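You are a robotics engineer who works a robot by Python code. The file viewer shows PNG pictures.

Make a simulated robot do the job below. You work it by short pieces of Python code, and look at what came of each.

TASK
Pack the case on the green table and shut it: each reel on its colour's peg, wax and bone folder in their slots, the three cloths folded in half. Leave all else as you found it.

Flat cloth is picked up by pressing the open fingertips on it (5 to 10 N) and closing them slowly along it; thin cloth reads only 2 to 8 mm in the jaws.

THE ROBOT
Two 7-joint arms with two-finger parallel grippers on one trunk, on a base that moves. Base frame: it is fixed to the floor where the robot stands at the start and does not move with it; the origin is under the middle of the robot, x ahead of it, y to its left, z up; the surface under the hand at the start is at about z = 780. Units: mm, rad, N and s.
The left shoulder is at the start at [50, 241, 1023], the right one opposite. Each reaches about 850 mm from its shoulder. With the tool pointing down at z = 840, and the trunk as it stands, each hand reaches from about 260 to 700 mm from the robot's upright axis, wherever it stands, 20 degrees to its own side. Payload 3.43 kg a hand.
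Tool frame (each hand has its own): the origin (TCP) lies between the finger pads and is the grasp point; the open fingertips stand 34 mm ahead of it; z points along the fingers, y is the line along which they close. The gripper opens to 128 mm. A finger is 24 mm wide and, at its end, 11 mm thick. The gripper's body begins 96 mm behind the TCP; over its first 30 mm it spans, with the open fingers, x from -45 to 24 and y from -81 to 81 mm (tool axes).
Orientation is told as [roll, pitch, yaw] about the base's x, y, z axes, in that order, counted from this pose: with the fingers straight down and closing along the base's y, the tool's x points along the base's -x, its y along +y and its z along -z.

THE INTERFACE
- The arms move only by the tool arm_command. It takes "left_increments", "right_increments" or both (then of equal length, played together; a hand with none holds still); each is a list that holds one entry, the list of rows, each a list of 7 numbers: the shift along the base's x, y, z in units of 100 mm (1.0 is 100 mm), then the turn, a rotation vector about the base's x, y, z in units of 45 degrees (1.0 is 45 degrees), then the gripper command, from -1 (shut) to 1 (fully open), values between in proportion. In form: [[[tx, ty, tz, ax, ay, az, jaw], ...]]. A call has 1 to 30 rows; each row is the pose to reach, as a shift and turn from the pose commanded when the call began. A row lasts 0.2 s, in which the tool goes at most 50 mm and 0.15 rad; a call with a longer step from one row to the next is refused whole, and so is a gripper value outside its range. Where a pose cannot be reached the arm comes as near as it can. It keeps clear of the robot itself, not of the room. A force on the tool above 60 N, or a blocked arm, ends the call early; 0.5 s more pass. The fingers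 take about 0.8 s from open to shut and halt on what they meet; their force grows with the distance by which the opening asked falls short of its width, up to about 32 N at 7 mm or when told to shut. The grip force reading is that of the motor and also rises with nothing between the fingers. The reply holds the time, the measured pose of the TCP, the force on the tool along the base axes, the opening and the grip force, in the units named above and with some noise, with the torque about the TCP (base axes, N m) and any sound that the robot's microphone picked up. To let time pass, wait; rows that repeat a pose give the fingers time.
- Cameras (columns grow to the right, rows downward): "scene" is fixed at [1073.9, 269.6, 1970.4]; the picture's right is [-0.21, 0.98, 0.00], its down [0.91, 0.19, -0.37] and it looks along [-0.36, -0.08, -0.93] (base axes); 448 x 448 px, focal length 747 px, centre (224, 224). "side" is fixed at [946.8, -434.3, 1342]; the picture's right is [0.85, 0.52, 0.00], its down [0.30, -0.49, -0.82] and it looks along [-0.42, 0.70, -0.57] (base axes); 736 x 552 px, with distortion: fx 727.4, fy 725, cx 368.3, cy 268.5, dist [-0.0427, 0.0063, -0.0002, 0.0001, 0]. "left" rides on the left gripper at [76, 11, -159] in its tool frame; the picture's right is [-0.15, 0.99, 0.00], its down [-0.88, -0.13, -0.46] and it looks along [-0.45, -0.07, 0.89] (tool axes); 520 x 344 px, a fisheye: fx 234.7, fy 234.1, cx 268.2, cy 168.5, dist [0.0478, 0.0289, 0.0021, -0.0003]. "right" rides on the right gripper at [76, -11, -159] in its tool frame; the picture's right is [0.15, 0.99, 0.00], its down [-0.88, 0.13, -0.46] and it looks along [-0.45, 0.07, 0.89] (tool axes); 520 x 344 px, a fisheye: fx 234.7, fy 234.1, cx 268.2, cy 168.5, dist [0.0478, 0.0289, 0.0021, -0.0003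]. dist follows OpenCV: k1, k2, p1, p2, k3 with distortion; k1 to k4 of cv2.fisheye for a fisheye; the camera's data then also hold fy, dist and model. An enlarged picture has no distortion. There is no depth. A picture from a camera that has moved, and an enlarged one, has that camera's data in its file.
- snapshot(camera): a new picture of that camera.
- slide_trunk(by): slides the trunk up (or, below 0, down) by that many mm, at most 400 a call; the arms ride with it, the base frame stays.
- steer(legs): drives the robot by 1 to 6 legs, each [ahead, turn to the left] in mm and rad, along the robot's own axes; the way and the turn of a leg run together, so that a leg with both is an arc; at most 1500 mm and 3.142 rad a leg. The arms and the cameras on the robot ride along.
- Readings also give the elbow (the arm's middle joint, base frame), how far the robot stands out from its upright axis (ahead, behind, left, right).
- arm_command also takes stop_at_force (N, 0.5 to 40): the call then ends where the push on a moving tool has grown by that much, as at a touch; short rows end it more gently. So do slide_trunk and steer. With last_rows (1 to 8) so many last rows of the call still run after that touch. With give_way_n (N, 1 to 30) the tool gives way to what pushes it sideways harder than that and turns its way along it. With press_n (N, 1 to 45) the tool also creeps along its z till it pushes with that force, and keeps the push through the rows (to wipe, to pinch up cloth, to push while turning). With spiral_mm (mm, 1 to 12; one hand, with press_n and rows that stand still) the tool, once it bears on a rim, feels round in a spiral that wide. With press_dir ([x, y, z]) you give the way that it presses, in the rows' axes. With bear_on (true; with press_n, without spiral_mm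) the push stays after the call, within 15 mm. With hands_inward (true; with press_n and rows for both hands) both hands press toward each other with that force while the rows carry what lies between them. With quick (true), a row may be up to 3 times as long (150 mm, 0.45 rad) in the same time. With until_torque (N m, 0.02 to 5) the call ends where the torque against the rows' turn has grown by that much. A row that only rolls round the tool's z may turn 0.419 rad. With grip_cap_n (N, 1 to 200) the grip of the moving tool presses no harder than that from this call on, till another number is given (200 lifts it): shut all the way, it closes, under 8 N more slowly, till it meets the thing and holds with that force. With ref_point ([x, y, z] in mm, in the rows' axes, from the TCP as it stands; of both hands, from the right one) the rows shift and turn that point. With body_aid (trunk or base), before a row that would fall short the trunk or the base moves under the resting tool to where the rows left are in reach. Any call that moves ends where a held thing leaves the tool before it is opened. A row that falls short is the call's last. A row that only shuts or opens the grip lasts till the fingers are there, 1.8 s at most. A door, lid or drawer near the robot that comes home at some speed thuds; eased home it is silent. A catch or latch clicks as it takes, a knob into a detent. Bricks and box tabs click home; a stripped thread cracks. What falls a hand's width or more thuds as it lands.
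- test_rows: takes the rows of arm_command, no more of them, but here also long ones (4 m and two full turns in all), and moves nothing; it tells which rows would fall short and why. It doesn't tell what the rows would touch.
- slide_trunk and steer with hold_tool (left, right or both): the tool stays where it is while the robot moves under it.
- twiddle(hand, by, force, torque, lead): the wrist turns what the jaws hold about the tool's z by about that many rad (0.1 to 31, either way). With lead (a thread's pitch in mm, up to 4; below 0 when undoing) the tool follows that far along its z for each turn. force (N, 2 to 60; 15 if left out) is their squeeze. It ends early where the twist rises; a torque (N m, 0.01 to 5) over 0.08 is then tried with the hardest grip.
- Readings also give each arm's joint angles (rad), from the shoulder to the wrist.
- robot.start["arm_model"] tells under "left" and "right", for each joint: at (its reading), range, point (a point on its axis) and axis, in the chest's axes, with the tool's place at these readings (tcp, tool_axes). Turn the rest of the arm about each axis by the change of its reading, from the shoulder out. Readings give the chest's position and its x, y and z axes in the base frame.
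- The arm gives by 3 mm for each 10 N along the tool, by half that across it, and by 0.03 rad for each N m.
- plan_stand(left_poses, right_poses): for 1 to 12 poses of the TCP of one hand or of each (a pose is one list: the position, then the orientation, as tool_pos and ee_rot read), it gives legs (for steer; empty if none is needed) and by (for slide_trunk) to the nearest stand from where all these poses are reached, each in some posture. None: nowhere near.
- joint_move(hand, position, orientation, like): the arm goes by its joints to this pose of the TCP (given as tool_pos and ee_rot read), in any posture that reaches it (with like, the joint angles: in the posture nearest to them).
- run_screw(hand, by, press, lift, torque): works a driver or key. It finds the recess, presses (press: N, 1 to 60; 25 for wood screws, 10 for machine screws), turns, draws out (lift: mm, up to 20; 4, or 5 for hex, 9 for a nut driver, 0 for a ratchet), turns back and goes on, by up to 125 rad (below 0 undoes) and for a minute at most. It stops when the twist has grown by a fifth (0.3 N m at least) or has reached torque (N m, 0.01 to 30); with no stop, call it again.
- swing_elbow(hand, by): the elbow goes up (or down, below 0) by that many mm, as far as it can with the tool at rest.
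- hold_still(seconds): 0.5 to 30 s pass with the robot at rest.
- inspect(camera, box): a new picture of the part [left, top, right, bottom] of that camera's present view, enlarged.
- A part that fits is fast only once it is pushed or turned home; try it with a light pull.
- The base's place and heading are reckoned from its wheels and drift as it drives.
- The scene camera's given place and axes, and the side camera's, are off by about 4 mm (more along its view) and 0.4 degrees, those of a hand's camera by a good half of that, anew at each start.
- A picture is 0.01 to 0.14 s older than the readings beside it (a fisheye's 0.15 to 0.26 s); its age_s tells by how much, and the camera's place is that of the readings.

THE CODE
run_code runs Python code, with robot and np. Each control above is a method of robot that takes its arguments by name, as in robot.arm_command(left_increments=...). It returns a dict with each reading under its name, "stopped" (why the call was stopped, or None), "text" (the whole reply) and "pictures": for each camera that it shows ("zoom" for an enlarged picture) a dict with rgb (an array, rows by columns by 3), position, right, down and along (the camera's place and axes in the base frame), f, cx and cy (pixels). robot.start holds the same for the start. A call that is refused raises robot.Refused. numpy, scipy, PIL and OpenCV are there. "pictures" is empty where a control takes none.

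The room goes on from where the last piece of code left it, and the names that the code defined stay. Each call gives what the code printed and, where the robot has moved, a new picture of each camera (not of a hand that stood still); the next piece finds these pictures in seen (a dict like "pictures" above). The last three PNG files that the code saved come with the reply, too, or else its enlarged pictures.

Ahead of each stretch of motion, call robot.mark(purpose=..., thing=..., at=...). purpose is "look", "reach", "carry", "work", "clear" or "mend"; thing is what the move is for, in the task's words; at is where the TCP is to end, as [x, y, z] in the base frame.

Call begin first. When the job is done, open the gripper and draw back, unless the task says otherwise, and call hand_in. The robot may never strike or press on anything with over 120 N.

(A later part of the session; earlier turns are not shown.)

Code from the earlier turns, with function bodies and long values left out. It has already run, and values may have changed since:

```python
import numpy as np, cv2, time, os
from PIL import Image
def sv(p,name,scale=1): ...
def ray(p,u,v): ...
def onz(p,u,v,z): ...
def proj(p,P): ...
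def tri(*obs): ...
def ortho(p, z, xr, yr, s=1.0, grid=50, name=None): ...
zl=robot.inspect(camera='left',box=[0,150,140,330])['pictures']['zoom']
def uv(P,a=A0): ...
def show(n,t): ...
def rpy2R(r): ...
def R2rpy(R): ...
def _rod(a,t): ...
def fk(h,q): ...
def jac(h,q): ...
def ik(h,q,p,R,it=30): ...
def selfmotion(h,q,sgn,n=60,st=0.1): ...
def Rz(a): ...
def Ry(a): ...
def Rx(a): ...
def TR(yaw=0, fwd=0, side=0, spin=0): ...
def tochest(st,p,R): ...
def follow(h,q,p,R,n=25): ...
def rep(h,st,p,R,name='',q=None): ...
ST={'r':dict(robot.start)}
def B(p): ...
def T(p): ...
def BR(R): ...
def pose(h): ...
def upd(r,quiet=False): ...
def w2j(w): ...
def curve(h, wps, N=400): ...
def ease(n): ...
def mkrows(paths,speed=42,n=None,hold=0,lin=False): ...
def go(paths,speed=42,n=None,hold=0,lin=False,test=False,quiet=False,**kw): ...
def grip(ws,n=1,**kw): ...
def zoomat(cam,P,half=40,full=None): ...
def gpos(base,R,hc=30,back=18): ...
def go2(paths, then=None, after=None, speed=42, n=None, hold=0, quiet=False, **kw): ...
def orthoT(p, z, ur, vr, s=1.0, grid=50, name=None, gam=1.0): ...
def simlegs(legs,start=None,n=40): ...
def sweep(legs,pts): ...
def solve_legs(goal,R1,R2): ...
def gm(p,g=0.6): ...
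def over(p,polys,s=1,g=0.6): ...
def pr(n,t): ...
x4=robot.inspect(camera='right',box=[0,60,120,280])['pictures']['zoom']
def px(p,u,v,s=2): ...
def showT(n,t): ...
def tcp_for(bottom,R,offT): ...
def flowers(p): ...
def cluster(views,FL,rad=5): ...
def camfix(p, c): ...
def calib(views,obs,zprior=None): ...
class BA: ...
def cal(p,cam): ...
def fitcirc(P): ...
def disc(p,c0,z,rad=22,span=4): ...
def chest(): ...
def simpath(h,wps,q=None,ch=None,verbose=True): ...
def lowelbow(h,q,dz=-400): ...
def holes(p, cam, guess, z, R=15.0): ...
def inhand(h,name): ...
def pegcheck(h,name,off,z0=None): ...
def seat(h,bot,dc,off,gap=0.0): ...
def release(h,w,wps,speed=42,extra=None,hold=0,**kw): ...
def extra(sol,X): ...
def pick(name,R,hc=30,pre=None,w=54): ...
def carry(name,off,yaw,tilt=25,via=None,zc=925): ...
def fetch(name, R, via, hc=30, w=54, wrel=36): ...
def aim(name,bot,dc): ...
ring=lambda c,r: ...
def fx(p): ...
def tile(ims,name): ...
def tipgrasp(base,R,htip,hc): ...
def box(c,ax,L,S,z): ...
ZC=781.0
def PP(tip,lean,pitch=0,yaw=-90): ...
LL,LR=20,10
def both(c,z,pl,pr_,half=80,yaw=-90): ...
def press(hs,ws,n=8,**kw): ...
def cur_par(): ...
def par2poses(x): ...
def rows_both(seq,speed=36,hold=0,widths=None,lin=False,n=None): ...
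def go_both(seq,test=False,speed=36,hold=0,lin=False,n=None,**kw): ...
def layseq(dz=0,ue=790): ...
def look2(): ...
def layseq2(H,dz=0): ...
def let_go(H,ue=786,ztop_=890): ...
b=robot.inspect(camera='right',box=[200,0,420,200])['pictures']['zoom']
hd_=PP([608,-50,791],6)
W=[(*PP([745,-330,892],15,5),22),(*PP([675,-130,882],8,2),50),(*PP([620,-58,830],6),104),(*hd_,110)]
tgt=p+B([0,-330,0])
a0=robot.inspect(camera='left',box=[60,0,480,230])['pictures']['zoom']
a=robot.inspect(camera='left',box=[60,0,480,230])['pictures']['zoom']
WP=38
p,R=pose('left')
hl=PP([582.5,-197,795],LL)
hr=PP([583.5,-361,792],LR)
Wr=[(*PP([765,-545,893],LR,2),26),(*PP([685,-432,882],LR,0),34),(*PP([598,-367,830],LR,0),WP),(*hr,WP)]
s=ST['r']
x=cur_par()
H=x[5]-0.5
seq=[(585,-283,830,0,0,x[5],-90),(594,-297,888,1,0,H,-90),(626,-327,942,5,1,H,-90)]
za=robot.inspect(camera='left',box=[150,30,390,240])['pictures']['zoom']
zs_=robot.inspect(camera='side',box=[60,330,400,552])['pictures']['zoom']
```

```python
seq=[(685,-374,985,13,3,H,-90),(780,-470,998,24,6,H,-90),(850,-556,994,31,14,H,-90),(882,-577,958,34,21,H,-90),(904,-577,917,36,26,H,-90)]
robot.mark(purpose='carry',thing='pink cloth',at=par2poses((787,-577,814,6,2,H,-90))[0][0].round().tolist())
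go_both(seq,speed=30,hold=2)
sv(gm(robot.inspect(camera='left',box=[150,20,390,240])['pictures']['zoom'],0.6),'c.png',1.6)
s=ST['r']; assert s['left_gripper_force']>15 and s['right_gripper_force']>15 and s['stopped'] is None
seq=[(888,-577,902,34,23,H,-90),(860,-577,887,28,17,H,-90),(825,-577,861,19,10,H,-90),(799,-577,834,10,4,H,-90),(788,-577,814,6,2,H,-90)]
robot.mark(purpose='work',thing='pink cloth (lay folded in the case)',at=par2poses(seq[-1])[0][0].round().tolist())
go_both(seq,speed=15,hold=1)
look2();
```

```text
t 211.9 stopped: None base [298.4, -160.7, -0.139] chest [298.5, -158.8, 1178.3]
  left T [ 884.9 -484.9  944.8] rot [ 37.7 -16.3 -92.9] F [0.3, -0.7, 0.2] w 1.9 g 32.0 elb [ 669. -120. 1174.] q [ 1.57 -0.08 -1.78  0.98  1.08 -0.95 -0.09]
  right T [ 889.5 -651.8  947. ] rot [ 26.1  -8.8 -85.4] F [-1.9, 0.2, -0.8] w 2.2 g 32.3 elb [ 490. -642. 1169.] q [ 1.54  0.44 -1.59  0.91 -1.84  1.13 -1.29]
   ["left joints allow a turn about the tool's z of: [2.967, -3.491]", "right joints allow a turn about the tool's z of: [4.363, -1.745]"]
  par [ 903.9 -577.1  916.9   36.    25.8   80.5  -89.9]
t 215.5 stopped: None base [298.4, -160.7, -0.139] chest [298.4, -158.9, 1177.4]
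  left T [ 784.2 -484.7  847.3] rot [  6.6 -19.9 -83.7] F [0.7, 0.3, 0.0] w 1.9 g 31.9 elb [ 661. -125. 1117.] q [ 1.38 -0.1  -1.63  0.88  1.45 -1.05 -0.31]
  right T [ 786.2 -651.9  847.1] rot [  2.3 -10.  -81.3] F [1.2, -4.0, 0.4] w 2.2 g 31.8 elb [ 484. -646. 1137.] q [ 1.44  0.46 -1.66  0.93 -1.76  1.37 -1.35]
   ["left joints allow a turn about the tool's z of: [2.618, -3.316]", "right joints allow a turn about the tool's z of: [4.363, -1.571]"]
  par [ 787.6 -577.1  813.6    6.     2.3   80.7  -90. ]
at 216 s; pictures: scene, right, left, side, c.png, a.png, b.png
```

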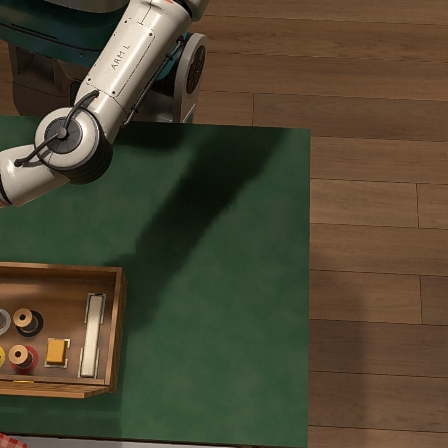

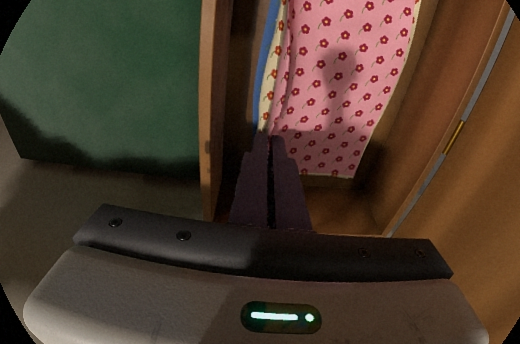

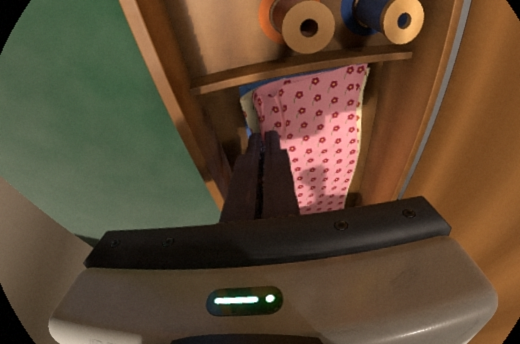

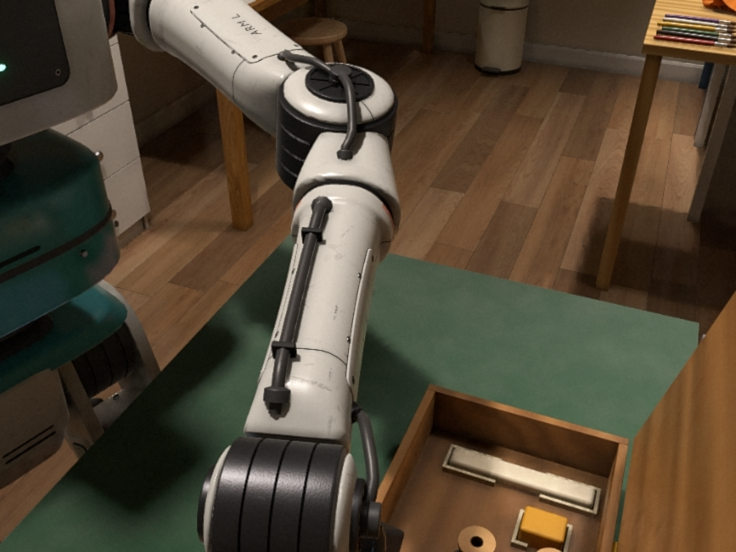

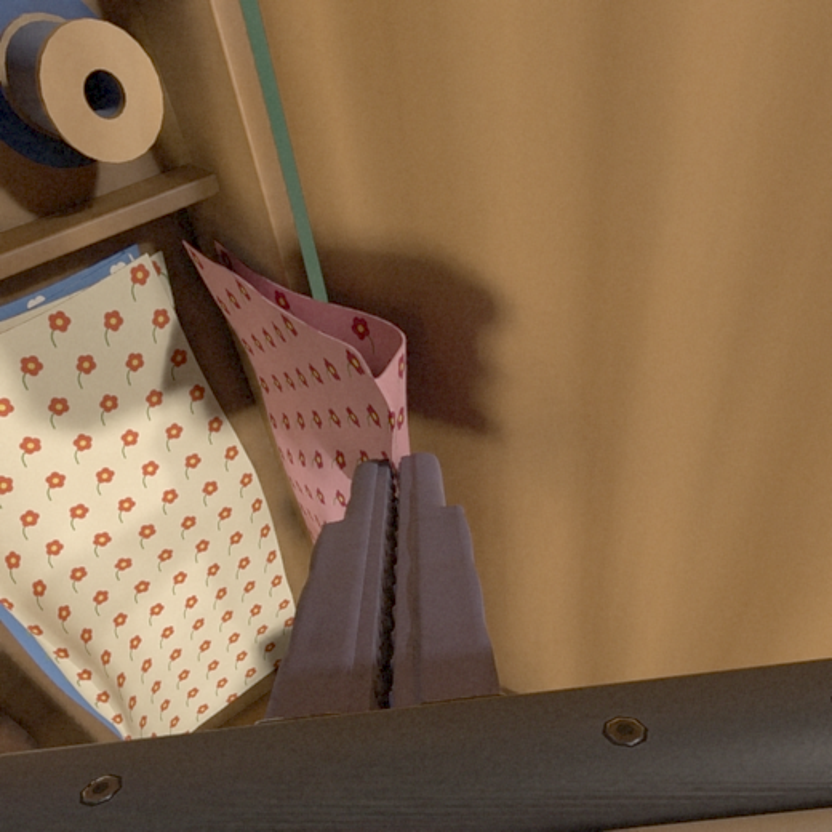

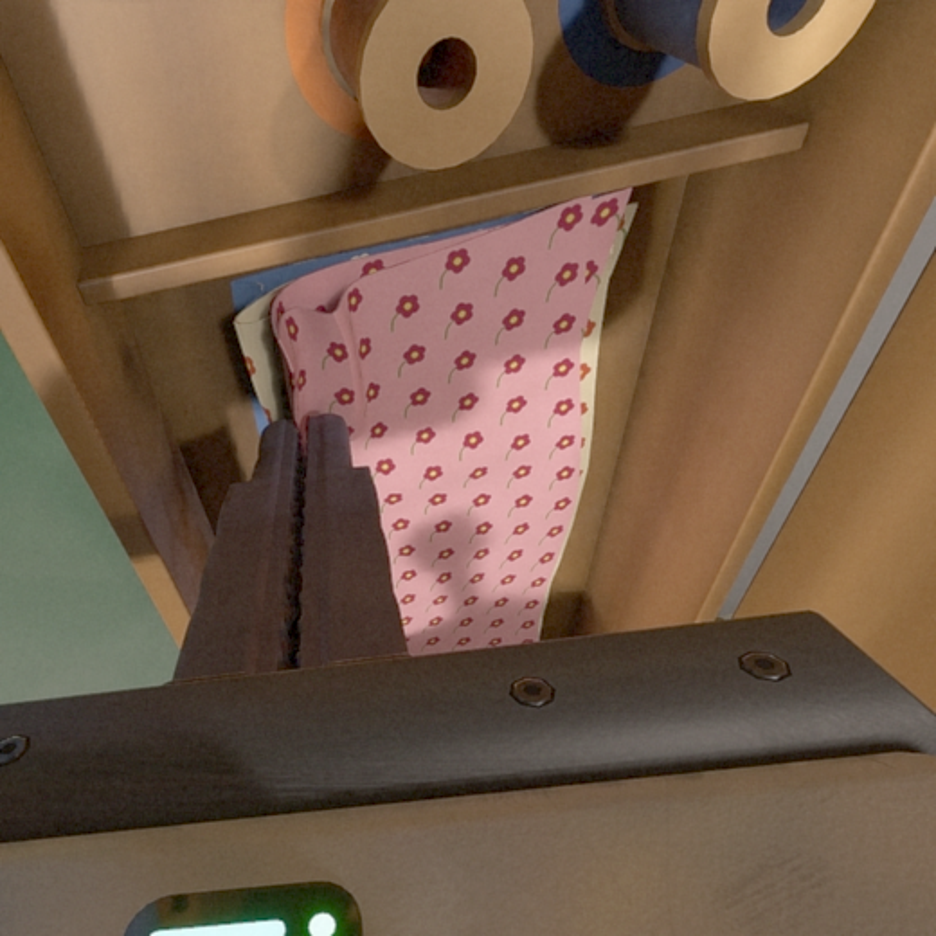

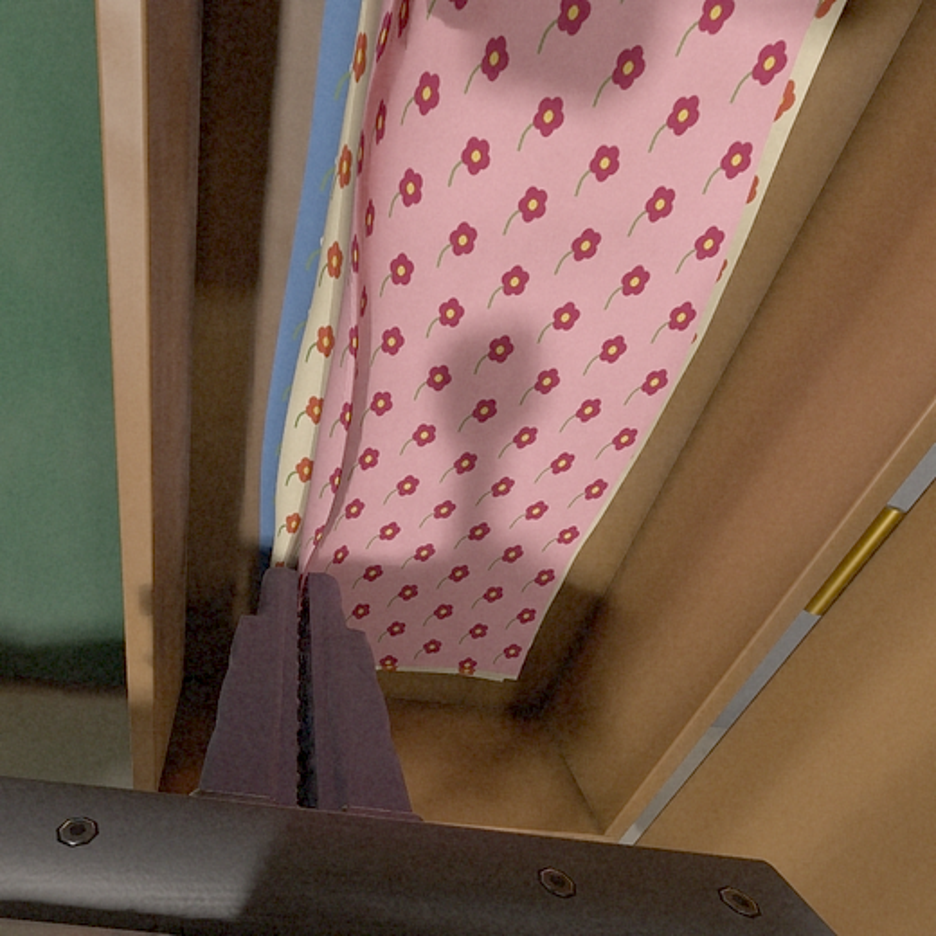

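```python
robot.mark(purpose='clear',thing='pink cloth',at=par2poses((786,-568,890,8,2,H,-90))[0][0].round().tolist())
let_go(H,ue=785)
a=robot.inspect(camera='left',box=[190,20,420,220])['pictures']['zoom']; b=robot.inspect(camera='right',box=[200,0,420,200])['pictures']['zoom']
sv(gm(a,0.6),'a.png',1.8); sv(gm(b,0.6),'b.png',1.8)
tile([orthoT(cal(a,'left'),799,(735,925),(-730,-420),2.4,25,gam=0.6),orthoT(cal(b,'right'),799,(735,925),(-730,-420),2.4,25,gam=0.6)],'c.png')
```

```text
t 217.7 stopped: None base [298.4, -160.6, -0.139] chest [298.4, -158.7, 1176.1]
  left T [ 781.1 -474.7  924.2] rot [  8.6 -19.8 -83.8] F [0.4, 0.8, 0.3] w 17.9 g 0.1 elb [ 676. -103. 1164.] q [ 1.54 -0.02 -1.63  1.07  1.49 -1.14 -0.18]
  right T [ 783.9 -642.5  924.1] rot [  1.8 -10.  -81.3] F [0.9, 1.3, -0.8] w 18.2 g 0.1 elb [ 481. -653. 1175.] q [ 1.57  0.48 -1.65  1.02 -1.7   1.52 -1.32]
   ["left joints allow a turn about the tool's z of: [2.793, -3.142]", "right joints allow a turn about the tool's z of: [4.363, -1.571]"]
at 218 s; pictures: scene, right, left, side, a.png, b.png, c.png
```

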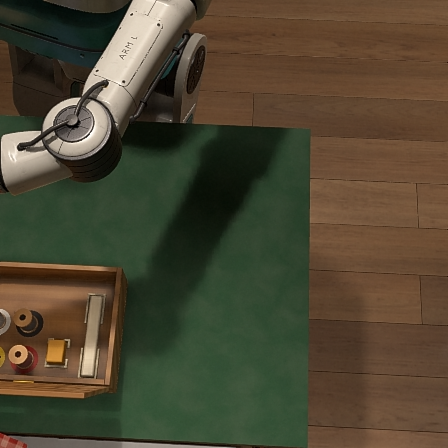

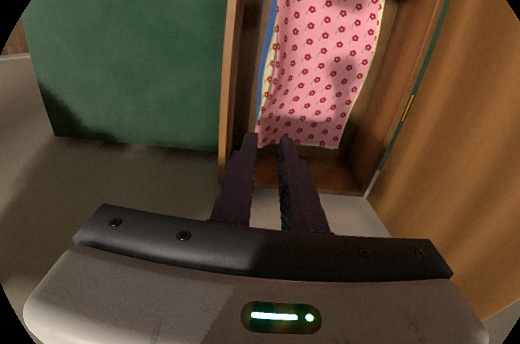

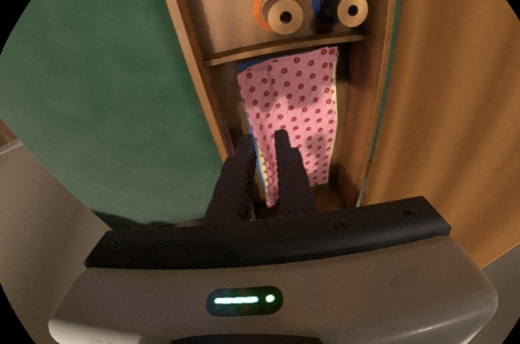

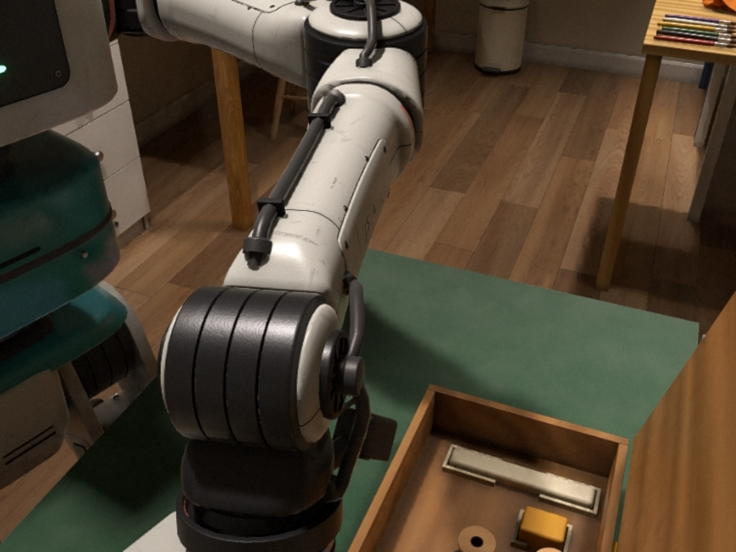

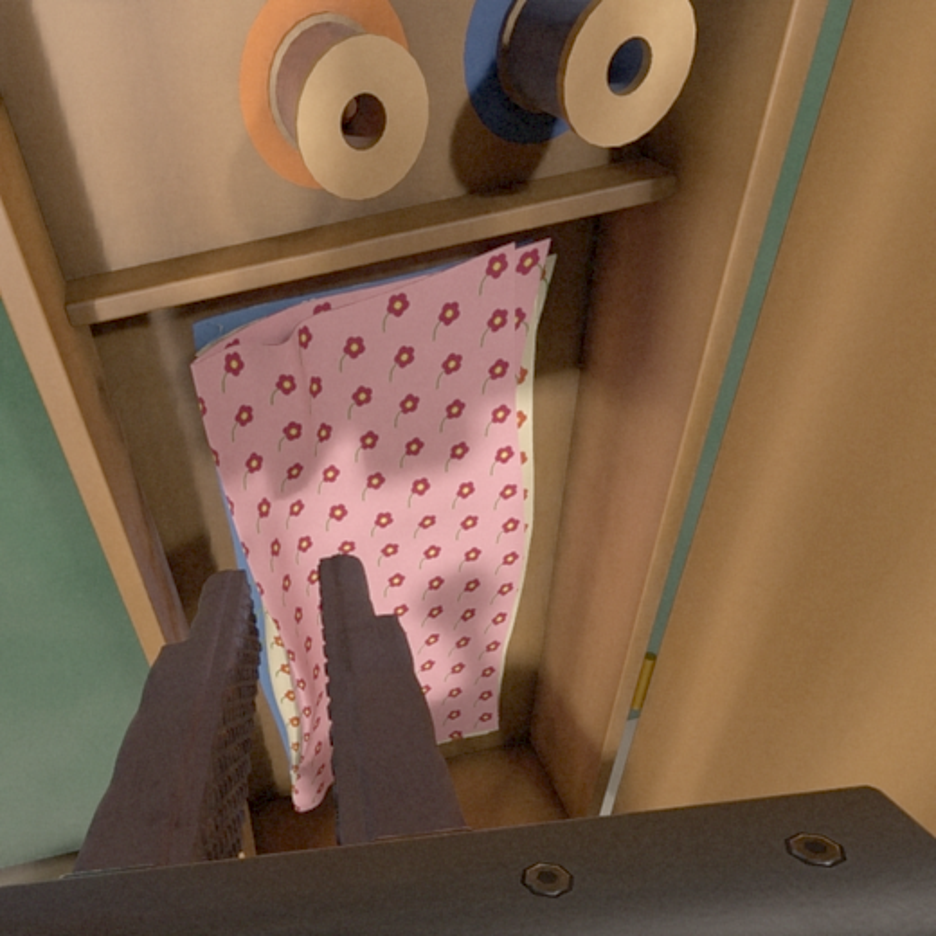

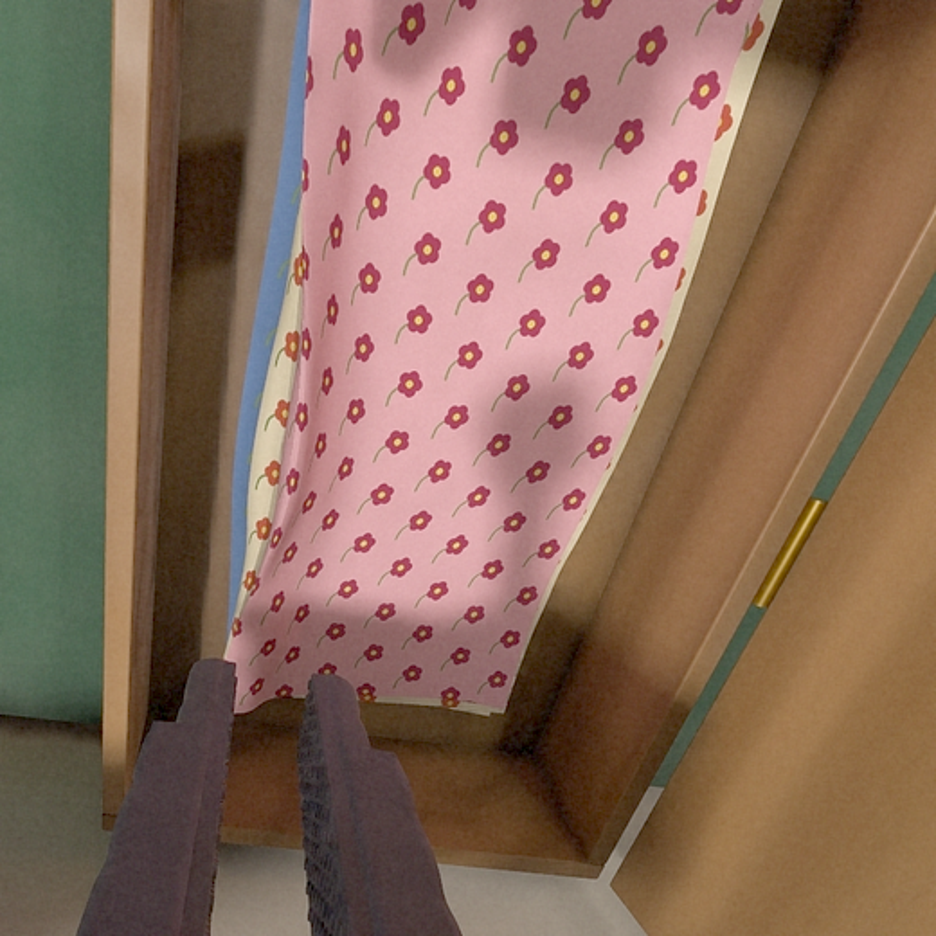

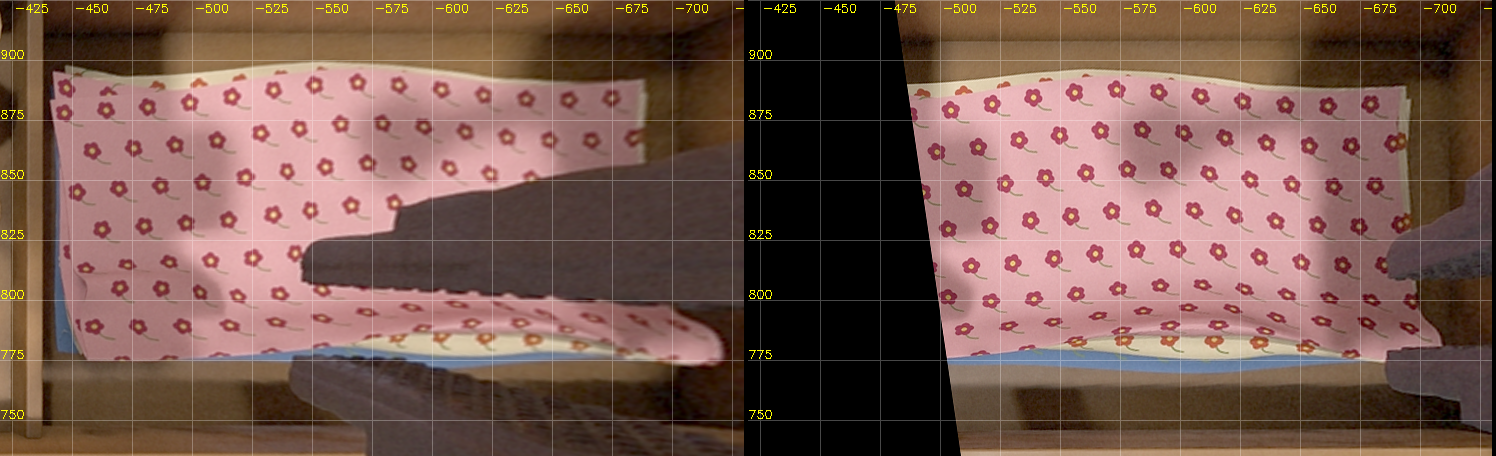

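```python
s1=robot.snapshot(camera='scene')['pictures']['scene']
s2=robot.snapshot(camera='side')['pictures']['side']
s3=robot.snapshot(camera='left')['pictures']['left']
s4=robot.snapshot(camera='right')['pictures']['right']
sv(s1['rgb'],'a.png',2); sv(s2['rgb'],'b.png',1.5)
sv(np.vstack([s3['rgb'],s4['rgb']]),'c.png',1.6)
```

```text
at 218 s; pictures: a.png, b.png, c.png
```

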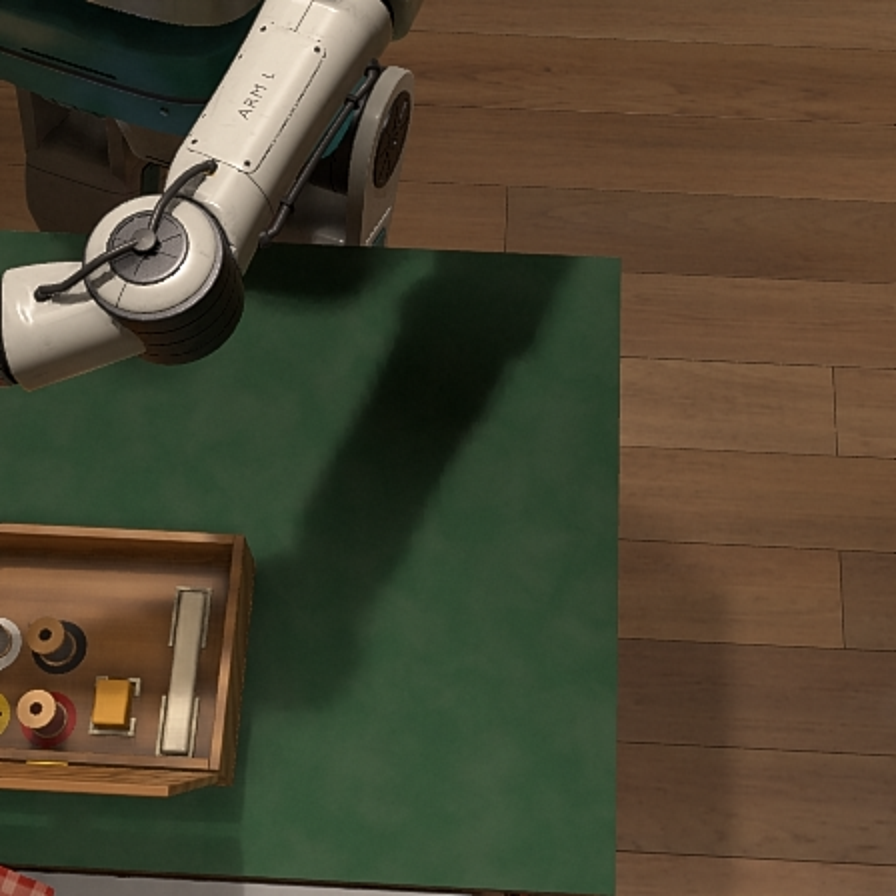

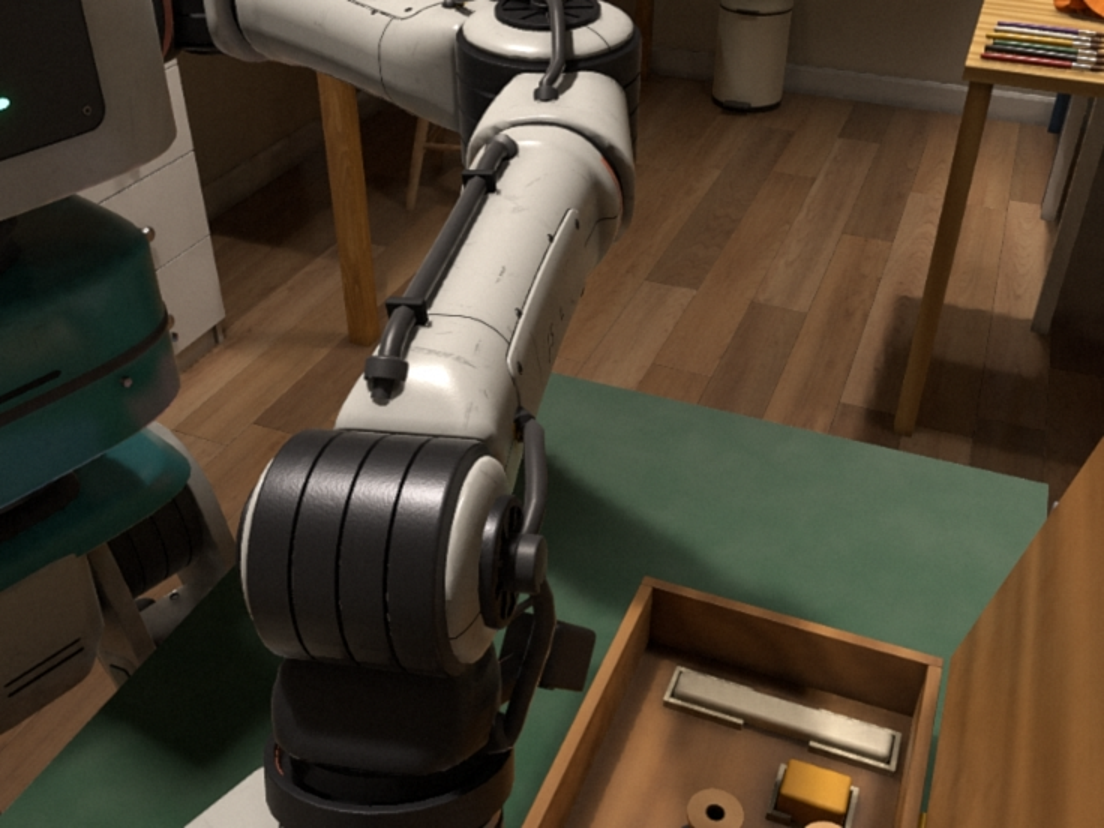

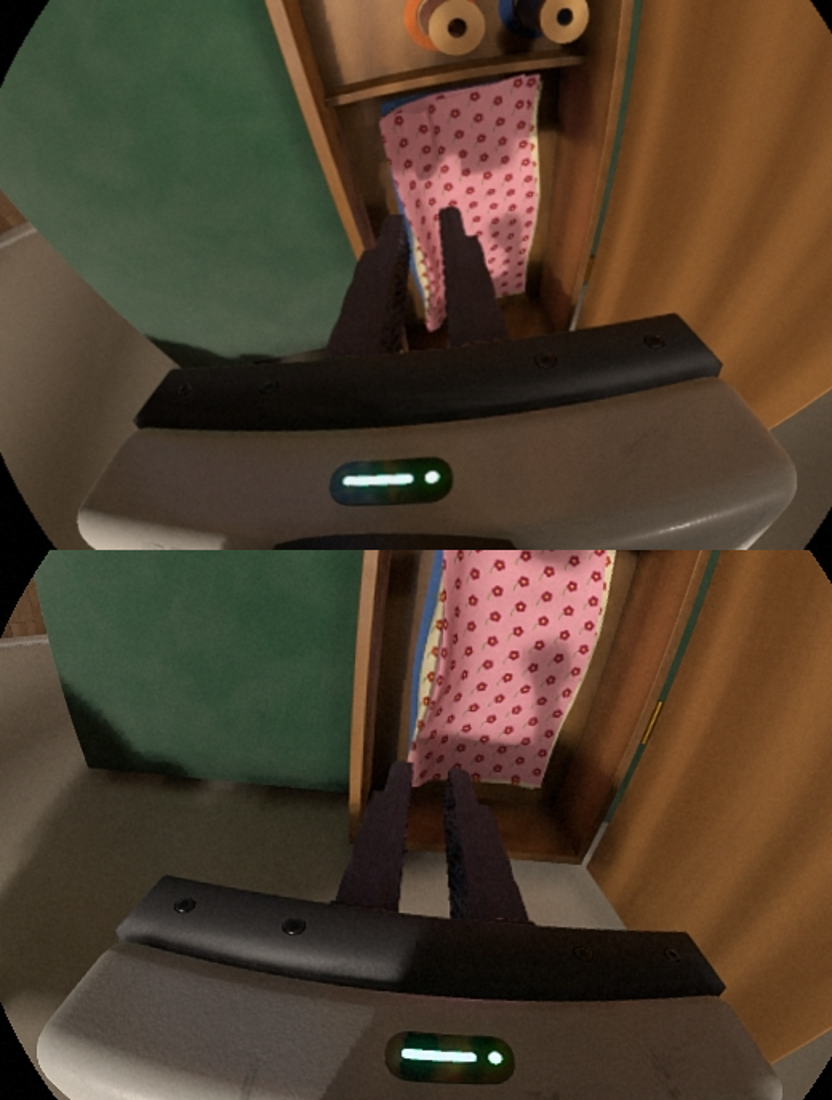

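```python
cands=[]
def scan(name,o,d=0):
    if isinstance(o,dict):
        if 'rgb' in o and 'position' in o: cands.append((name,o)); return
        if d<3:
            for k,v in o.items(): scan(f'{name}[{k!r}]',v,d+1)
    elif isinstance(o,(list,tuple)) and d<3 and len(o)<200:
        for i,v in enumerate(o): scan(f'{name}[{i}]',v,d+1)
for k,v in list(globals().items()):
    if k in('cands',) or k.startswith('__'): continue
    scan(k,v)
tabP=B([962,-405,1050])
seenid=set();vis=[]
for n_,p in cands:
    if id(p['rgb']) in seenid: continue
    seenid.add(id(p['rgb']))
    try: u,v=proj(p,tabP)[0]
    except Exception as e: continue
    H,W=p['rgb'].shape[:2]
    if 5<u<W-5 and 5<v<H-5:
        vis.append((n_,p)); print(n_,p['rgb'].shape,T(p['position']).round(),round(u),round(v),p.get('model'))
print(len(cands))
```

```text
zl (520, 520, 3) [ 420.  300. 1089.] 174 423 None
zr (520, 520, 3) [ 335. -155. 1129.] 301 381 None
fullR3 (344, 520, 3) [ 323. -155. 1104.] 181 298 fisheye
fullR4 (344, 520, 3) [ 420.  -98. 1072.] 52 270 fisheye
x4 (520, 520, 3) [ 420.  -98. 1072.] 269 455 None
fullR5 (344, 520, 3) [ 672. -360. 1073.] 185 298 fisheye
fullL5 (344, 520, 3) [ 727.   35. 1254.] 117 304 fisheye
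113
at 218 s; pictures: none, as the robot has not moved
```

```python
ims=[]
for n_,p in vis:
    u,v=proj(p,tabP)[0]; H,W=p['rgb'].shape[:2]
    h=45 if p.get('model') else 90
    u=int(np.clip(u,h,W-h)); v=int(np.clip(v,h,H-h))
    c=p['rgb'][v-h:v+h,u-h:u+h]
    ims.append(np.array(Image.fromarray(c).resize((360,360),Image.BICUBIC))); print(n_,u-h,v-h,h)
while len(ims)%4: ims.append(np.zeros((360,360,3),np.uint8))
sv(np.vstack([np.hstack(ims[i:i+4]) for i in range(0,len(ims),4)]),'a.png')
print([ (n_,T(p['position']).round().tolist()) for n_,p in cands if p['rgb'].shape[0]==344][:80])
```

```text
zl 84 332 90
zr 210 290 90
fullR3 136 252 45
fullR4 6 224 45
x4 179 340 90
fullR5 140 252 45
fullL5 71 254 45
[("seen['right']", [768.0, -540.0, 1068.0]), ("seen['left']", [776.0, -348.0, 1047.0]), ("S['right']", [335.0, -155.0, 1129.0]), ("S['left']", [420.0, 300.0, 1089.0]), ("s['pictures']['right']", [335.0, -155.0, 1129.0]), ("s['pictures']['left']", [420.0, 300.0, 1089.0]), ("ST['r']['pictures']['right']", [335.0, -155.0, 1129.0]), ("ST['r']['pictures']['left']", [420.0, 300.0, 1089.0]), ('fullR1', [292.0, -407.0, 1009.0]), ('fullR2', [327.0, -406.0, 938.0]), ('fullR3', [323.0, -155.0, 1104.0]), ('fullL3', [420.0, 300.0, 1254.0]), ('fullR4', [420.0, -98.0, 1072.0]), ('fullR5', [672.0, -360.0, 1073.0]), ('fullL5', [727.0, 35.0, 1254.0]), ('s3', [776.0, -348.0, 1047.0]), ('s4', [768.0, -540.0, 1068.0])]
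at 218 s; pictures: a.png
```

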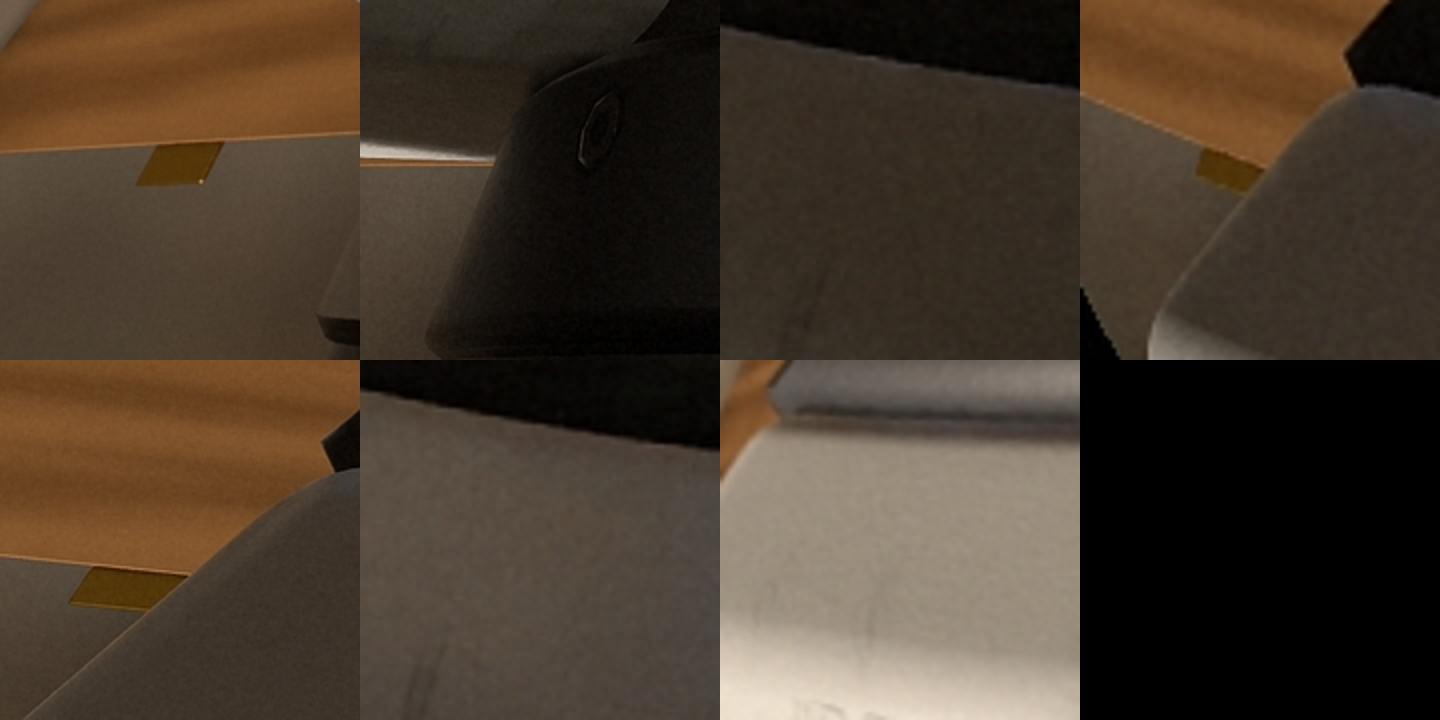

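```python
czl=cal(zl,'left'); cx4=cal(x4,'right')
def onplane(p,u,v,P0,n):
    o,d=ray(p,u,v); return o+d*((P0-o)@n)/(d@n)
a=np.radians(101); nT=np.array([-np.sin(a),0,-np.cos(a)]);
nB=B(nT)-B([0,0,0]); P0=B([921,-405,857])
for nm,(x,y) in dict(rootL=(157,145),rootR=(223,143),tipL=(136,185),tipR=(204,183)).items():
    print(nm,T(onplane(czl,84+x/2,332+y/2,P0,nB)).round(1))
for nm,(x,y) in dict(rootL=(91,208),tipL=(69,244)).items():
    print('x4',nm,T(onplane(cx4,179+x/2,340+y/2,P0,nB)).round(1))
X,e=tri((czl,84+157/2,332+145/2),(cx4,179+91/2,340+208/2)); print(T(X).round(1),e)
X,e=tri((czl,84+136/2,332+185/2),(cx4,179+69/2,340+244/2)); print(T(X).round(1),e)
z1=zoomat('scene',B([945,-110,950]),45); z2=robot.inspect(camera='side',box=[560,240,736,470])['pictures']['zoom']
sv(z1,'a.png',1.5); sv(z2,'b.png',1.3)
sv(np.hstack([np.array(Image.fromarray(zl['rgb'][380:450,130:220]).resize((720,560),Image.BICUBIC)),np.array(Image.fromarray(x4['rgb'][420:490,200:290]).resize((720,560),Image.BICUBIC))]),'c.png')
print(robot.start['arm_model']['right'])
```

```text
rootL [ 955.9 -442.9 1036.8]
rootR [ 956.1 -371.1 1037.7]
tipL [ 959.2 -441.2 1053.4]
tipR [ 959.3 -369.8 1053.8]
x4 rootL [ 956.7 -442.4 1040.6]
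x4 tipL [ 959.8 -441.4 1056.4]
[ 954.4 -440.8 1038.8] [1.8675526931381485, 1.867552693138446]
[ 958.6 -440.6 1054.9] [1.5084949145932074, 1.5084949145934001]
{'at': [2.04518, 0.44995, -1.6085, 1.62351, -1.13289, 1.71374, -1.94412], 'range': [[-1.15192, 2.96706], [-0.40143, 2.56563], [-2.56563, 2.56563], [0.03491, 2.51327], [-2.86234, 2.86234], [-2.00713, 2.00713], [-3.00197, 3.00197]], 'point': [[50.0, -176.8, 0.0], [50.0, -241.2, 0.0], [124.5, -281.6, 38.3], [306.4, -358.0, 130.8], [357.5, -277.2, 153.0], [431.1, -89.3, 182.1], [431.1, -89.2, 127.1]], 'axis': [[0.0, -1.0, 0.0], [0.4569, 0.0, -0.8895], [0.801, -0.4349, 0.4114], [-0.4419, 0.034, 0.8964], [0.361, 0.9215, 0.143], [-0.9311, 0.3648, 0.0003], [-0.0001, 0.0006, -1.0]], 'slides': [False, False, False, False, False, False, False], 'tcp': [431.1, -89.1, -53.9], 'tool_axes': [[-1.0, 0.0001, 0.0001], [0.0001, 1.0, 0.0006], [-0.0001, 0.0006, -1.0]]}
at 218 s; pictures: a.png, b.png, c.png
```

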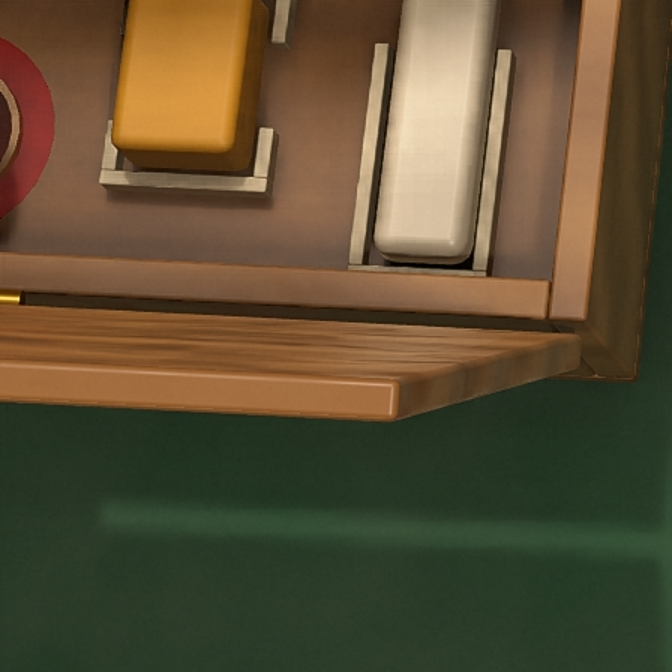

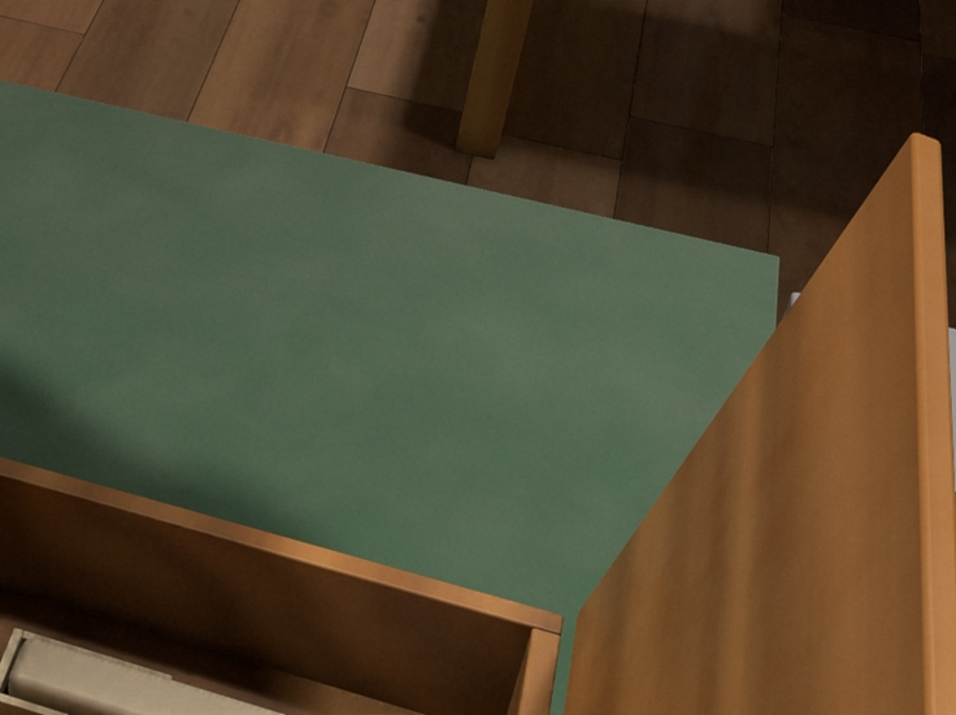

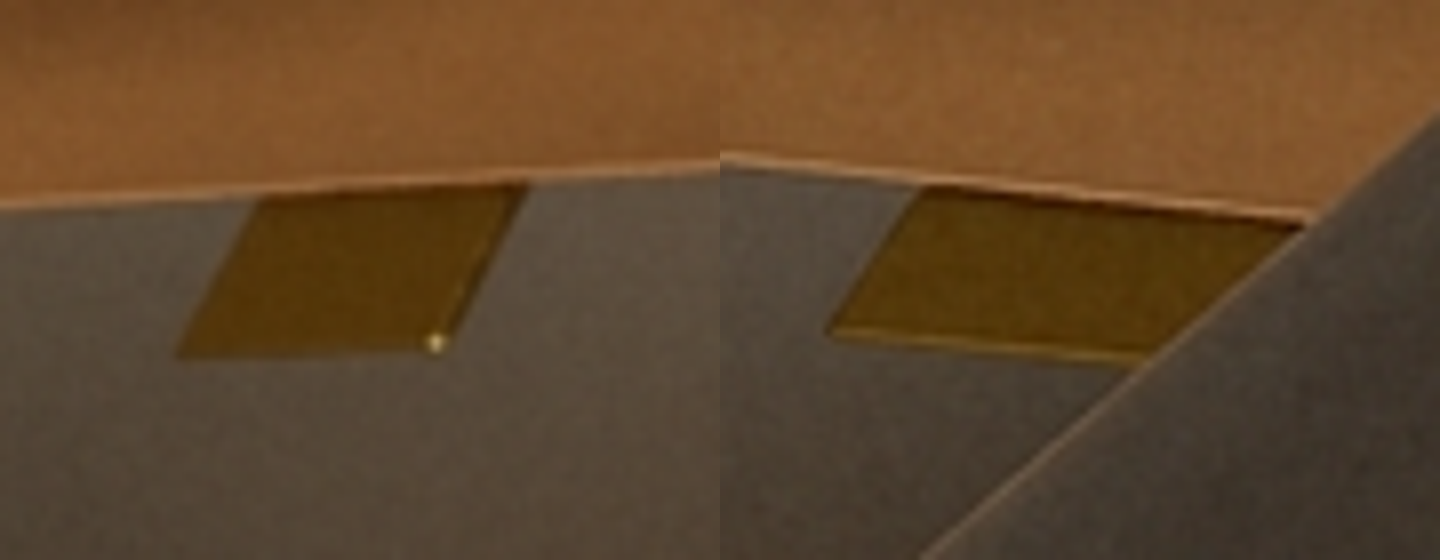

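```python
c4=cal(s4,'right'); c3=cal(s3,'left')
def draw(p,lines,scale=3):
    im=Image.fromarray(p['rgb']).resize((p['rgb'].shape[1]*scale,p['rgb'].shape[0]*scale),Image.BICUBIC); a=np.array(im)
    import cv2
    for (A,Bq,col) in lines:
        P=np.array([B(np.array(A)+(np.array(Bq)-np.array(A))*t) for t in np.linspace(0,1,40)])
        for u,v in proj(p,P):
            if abs(u)<2000: cv2.circle(a,(int(round((u+.5)*scale-.5)),int(round((v+.5)*scale-.5))),1,col,-1)
    return a
Ls=[([737,-727,856],[737,-88,856],(0,255,255)),([921,-727,856],[921,-88,856],(0,255,255)),([737,-727,856],[921,-727,856],(0,255,255)),([921,-727,857],[956,-727,1038],(255,255,0))]
sv(draw(c4,Ls),'a.png'); sv(draw(c3,Ls),'b.png')
zh=zoomat('right',B([921,-640,857]),45,full=s4); sv(zh,'c.png',1.5)
HG=np.array([921.,857.])
def er(th): t=np.radians(th); return np.array([-np.cos(t),np.sin(t)])
def en(th): t=np.radians(th); return np.array([np.sin(t),np.cos(t)])
def lidpose(th,al,s,off,lean=12,v=-406):
    a=np.radians(al); d=np.array([np.sin(a),-np.cos(a)]); c=np.array([np.cos(a),np.sin(a)])
    Q=HG+201*er(th)+4*en(th); tip=Q+s*d-off*c
    return PP([tip[0],v,tip[1]],lean,al)
for lean in (0,12,25):
    print('lean',lean)
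    W=[PP([800,-560,1000],12,15),lidpose(101,35,-35,10,lean),lidpose(101,35,20,10,lean),lidpose(80,40,20,8,lean),lidpose(60,46,18,4,lean),lidpose(40,53,16,2,lean),lidpose(20,60,13,0,lean),lidpose(0,66,11,0,lean),PP([670,-400,920],lean,50)]
    simpath('right',W)
```

```text
lean 0
   right [ 791. -553. 1032.] q [ 1.74  0.5  -1.59  1.39 -1.75  1.57 -0.96] elbow [ 474. -655. 1224.] minv -660 err 0.0
   right [ 916. -406. 1104.] q [ 1.76  0.14 -1.47  1.05 -1.83  1.27 -0.93] elbow [ 530. -561. 1236.] minv -650 err 0.0
   right [ 947. -406. 1059.] q [ 1.68  0.05 -1.5   0.86 -1.85  1.17 -1.01] elbow [ 543. -535. 1212.] minv -560 err 0.0
   right [ 875. -406. 1061.] q [ 1.7   0.33 -1.54  1.45 -2.    1.2  -0.66] elbow [ 507. -614. 1214.] minv -614 err 0.0
   right [ 810. -406. 1041.] q [ 1.66  0.51 -1.58  1.86 -2.22  1.22 -0.38] elbow [ 475. -658. 1201.] minv -658 err 0.0
   right [ 754. -406.  998.] q [ 1.54  0.62 -1.67  2.16 -2.57  1.26 -0.13] elbow [ 451. -683. 1167.] minv -683 err 0.0
   right [ 715. -406.  940.] q [ 1.72  0.52 -2.2   2.28 -2.86  1.26  0.41] elbow [ 469. -664. 1207.] minv -689 err 25.6
   right [ 699. -406.  870.] q [ 1.84 -0.03 -2.57  2.2  -2.86  1.44  1.17] elbow [ 543. -519. 1241.] minv -659 err 23.6
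   right [ 644. -400.  942.] q [ 2.23  0.13 -2.55  2.48 -2.77  1.1   0.97] elbow [ 481. -552. 1353.] minv -552 err 0.0
lean 12
   right [ 791. -553. 1032.] q [ 1.74  0.5  -1.59  1.39 -1.75  1.57 -0.96] elbow [ 474. -655. 1224.] minv -660 err 0.0
   right [ 916. -399. 1104.] q [ 1.8   0.01 -1.57  0.97 -1.93  1.38 -0.81] elbow [ 540. -521. 1248.] minv -648 err 0.0
   right [ 947. -399. 1059.] q [ 1.72 -0.09 -1.6   0.76 -1.96  1.27 -0.88] elbow [ 551. -492. 1221.] minv -519 err 0.0
   right [ 875. -399. 1061.] q [ 1.76  0.19 -1.63  1.39 -2.08  1.35 -0.51] elbow [ 526. -573. 1232.] minv -573 err 0.0
   right [ 810. -399. 1041.] q [ 1.74  0.34 -1.68  1.8  -2.25  1.41 -0.22] elbow [ 505. -615. 1226.] minv -615 err 0.0
   right [ 755. -399.  998.] q [ 1.66  0.41 -1.8   2.09 -2.53  1.51  0.05] elbow [ 495. -634. 1199.] minv -634 err 0.0
   right [ 716. -399.  940.] q [ 1.56  0.38 -2.02  2.21 -2.86  1.6   0.31] elbow [ 500. -629. 1165.] minv -636 err 0.9
   right [ 700. -399.  870.] q [ 1.73 -0.05 -2.57  2.11 -2.86  1.6   0.99] elbow [ 549. -514. 1209.] minv -624 err 0.9
   right [ 645. -393.  941.] q [ 2.05  0.1  -2.31  2.4  -2.44  1.41  0.76] elbow [ 511. -547. 1307.] minv -547 err 0.0
lean 25
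   right [ 791. -553. 1032.] q [ 1.74  0.5  -1.59  1.39 -1.75  1.57 -0.96] elbow [ 474. -655. 1224.] minv -660 err 0.0
   right [ 917. -392. 1102.] q [ 1.82 -0.18 -1.67  0.79 -2.01  1.48 -0.76] elbow [ 549. -463. 1249.] minv -646 err 0.0
   right [ 949. -392. 1057.] q [ 1.71 -0.33 -1.7   0.47 -2.04  1.35 -0.87] elbow [ 554. -418. 1215.] minv -460 err 0.0
   right [ 877. -392. 1059.] q [ 1.79 -0.   -1.73  1.25 -2.12  1.5  -0.43] elbow [ 543. -519. 1240.] minv -519 err 0.0
   right [ 812. -392. 1039.] q [ 1.79  0.14 -1.77  1.67 -2.23  1.6  -0.12] elbow [ 530. -559. 1240.] minv -559 err 0.0
   right [ 757. -392.  997.] q [ 1.73  0.18 -1.88  1.95 -2.42  1.71  0.18] elbow [ 529. -572. 1218.] minv -572 err 0.0
   right [ 718. -392.  938.] q [ 1.6   0.14 -2.05  2.05 -2.66  1.82  0.43] elbow [ 536. -563. 1176.] minv -572 err 0.0
   right [ 702. -392.  869.] q [ 1.44  0.05 -2.25  1.95 -2.86  1.87  0.63] elbow [ 540. -539. 1124.] minv -562 err 0.0
   right [ 646. -386.  940.] q [ 1.59  0.15 -1.96  2.24 -2.46  1.95  0.43] elbow [ 535. -565. 1175.] minv -565 err 0.0
at 218 s; pictures: a.png, b.png, c.png
```

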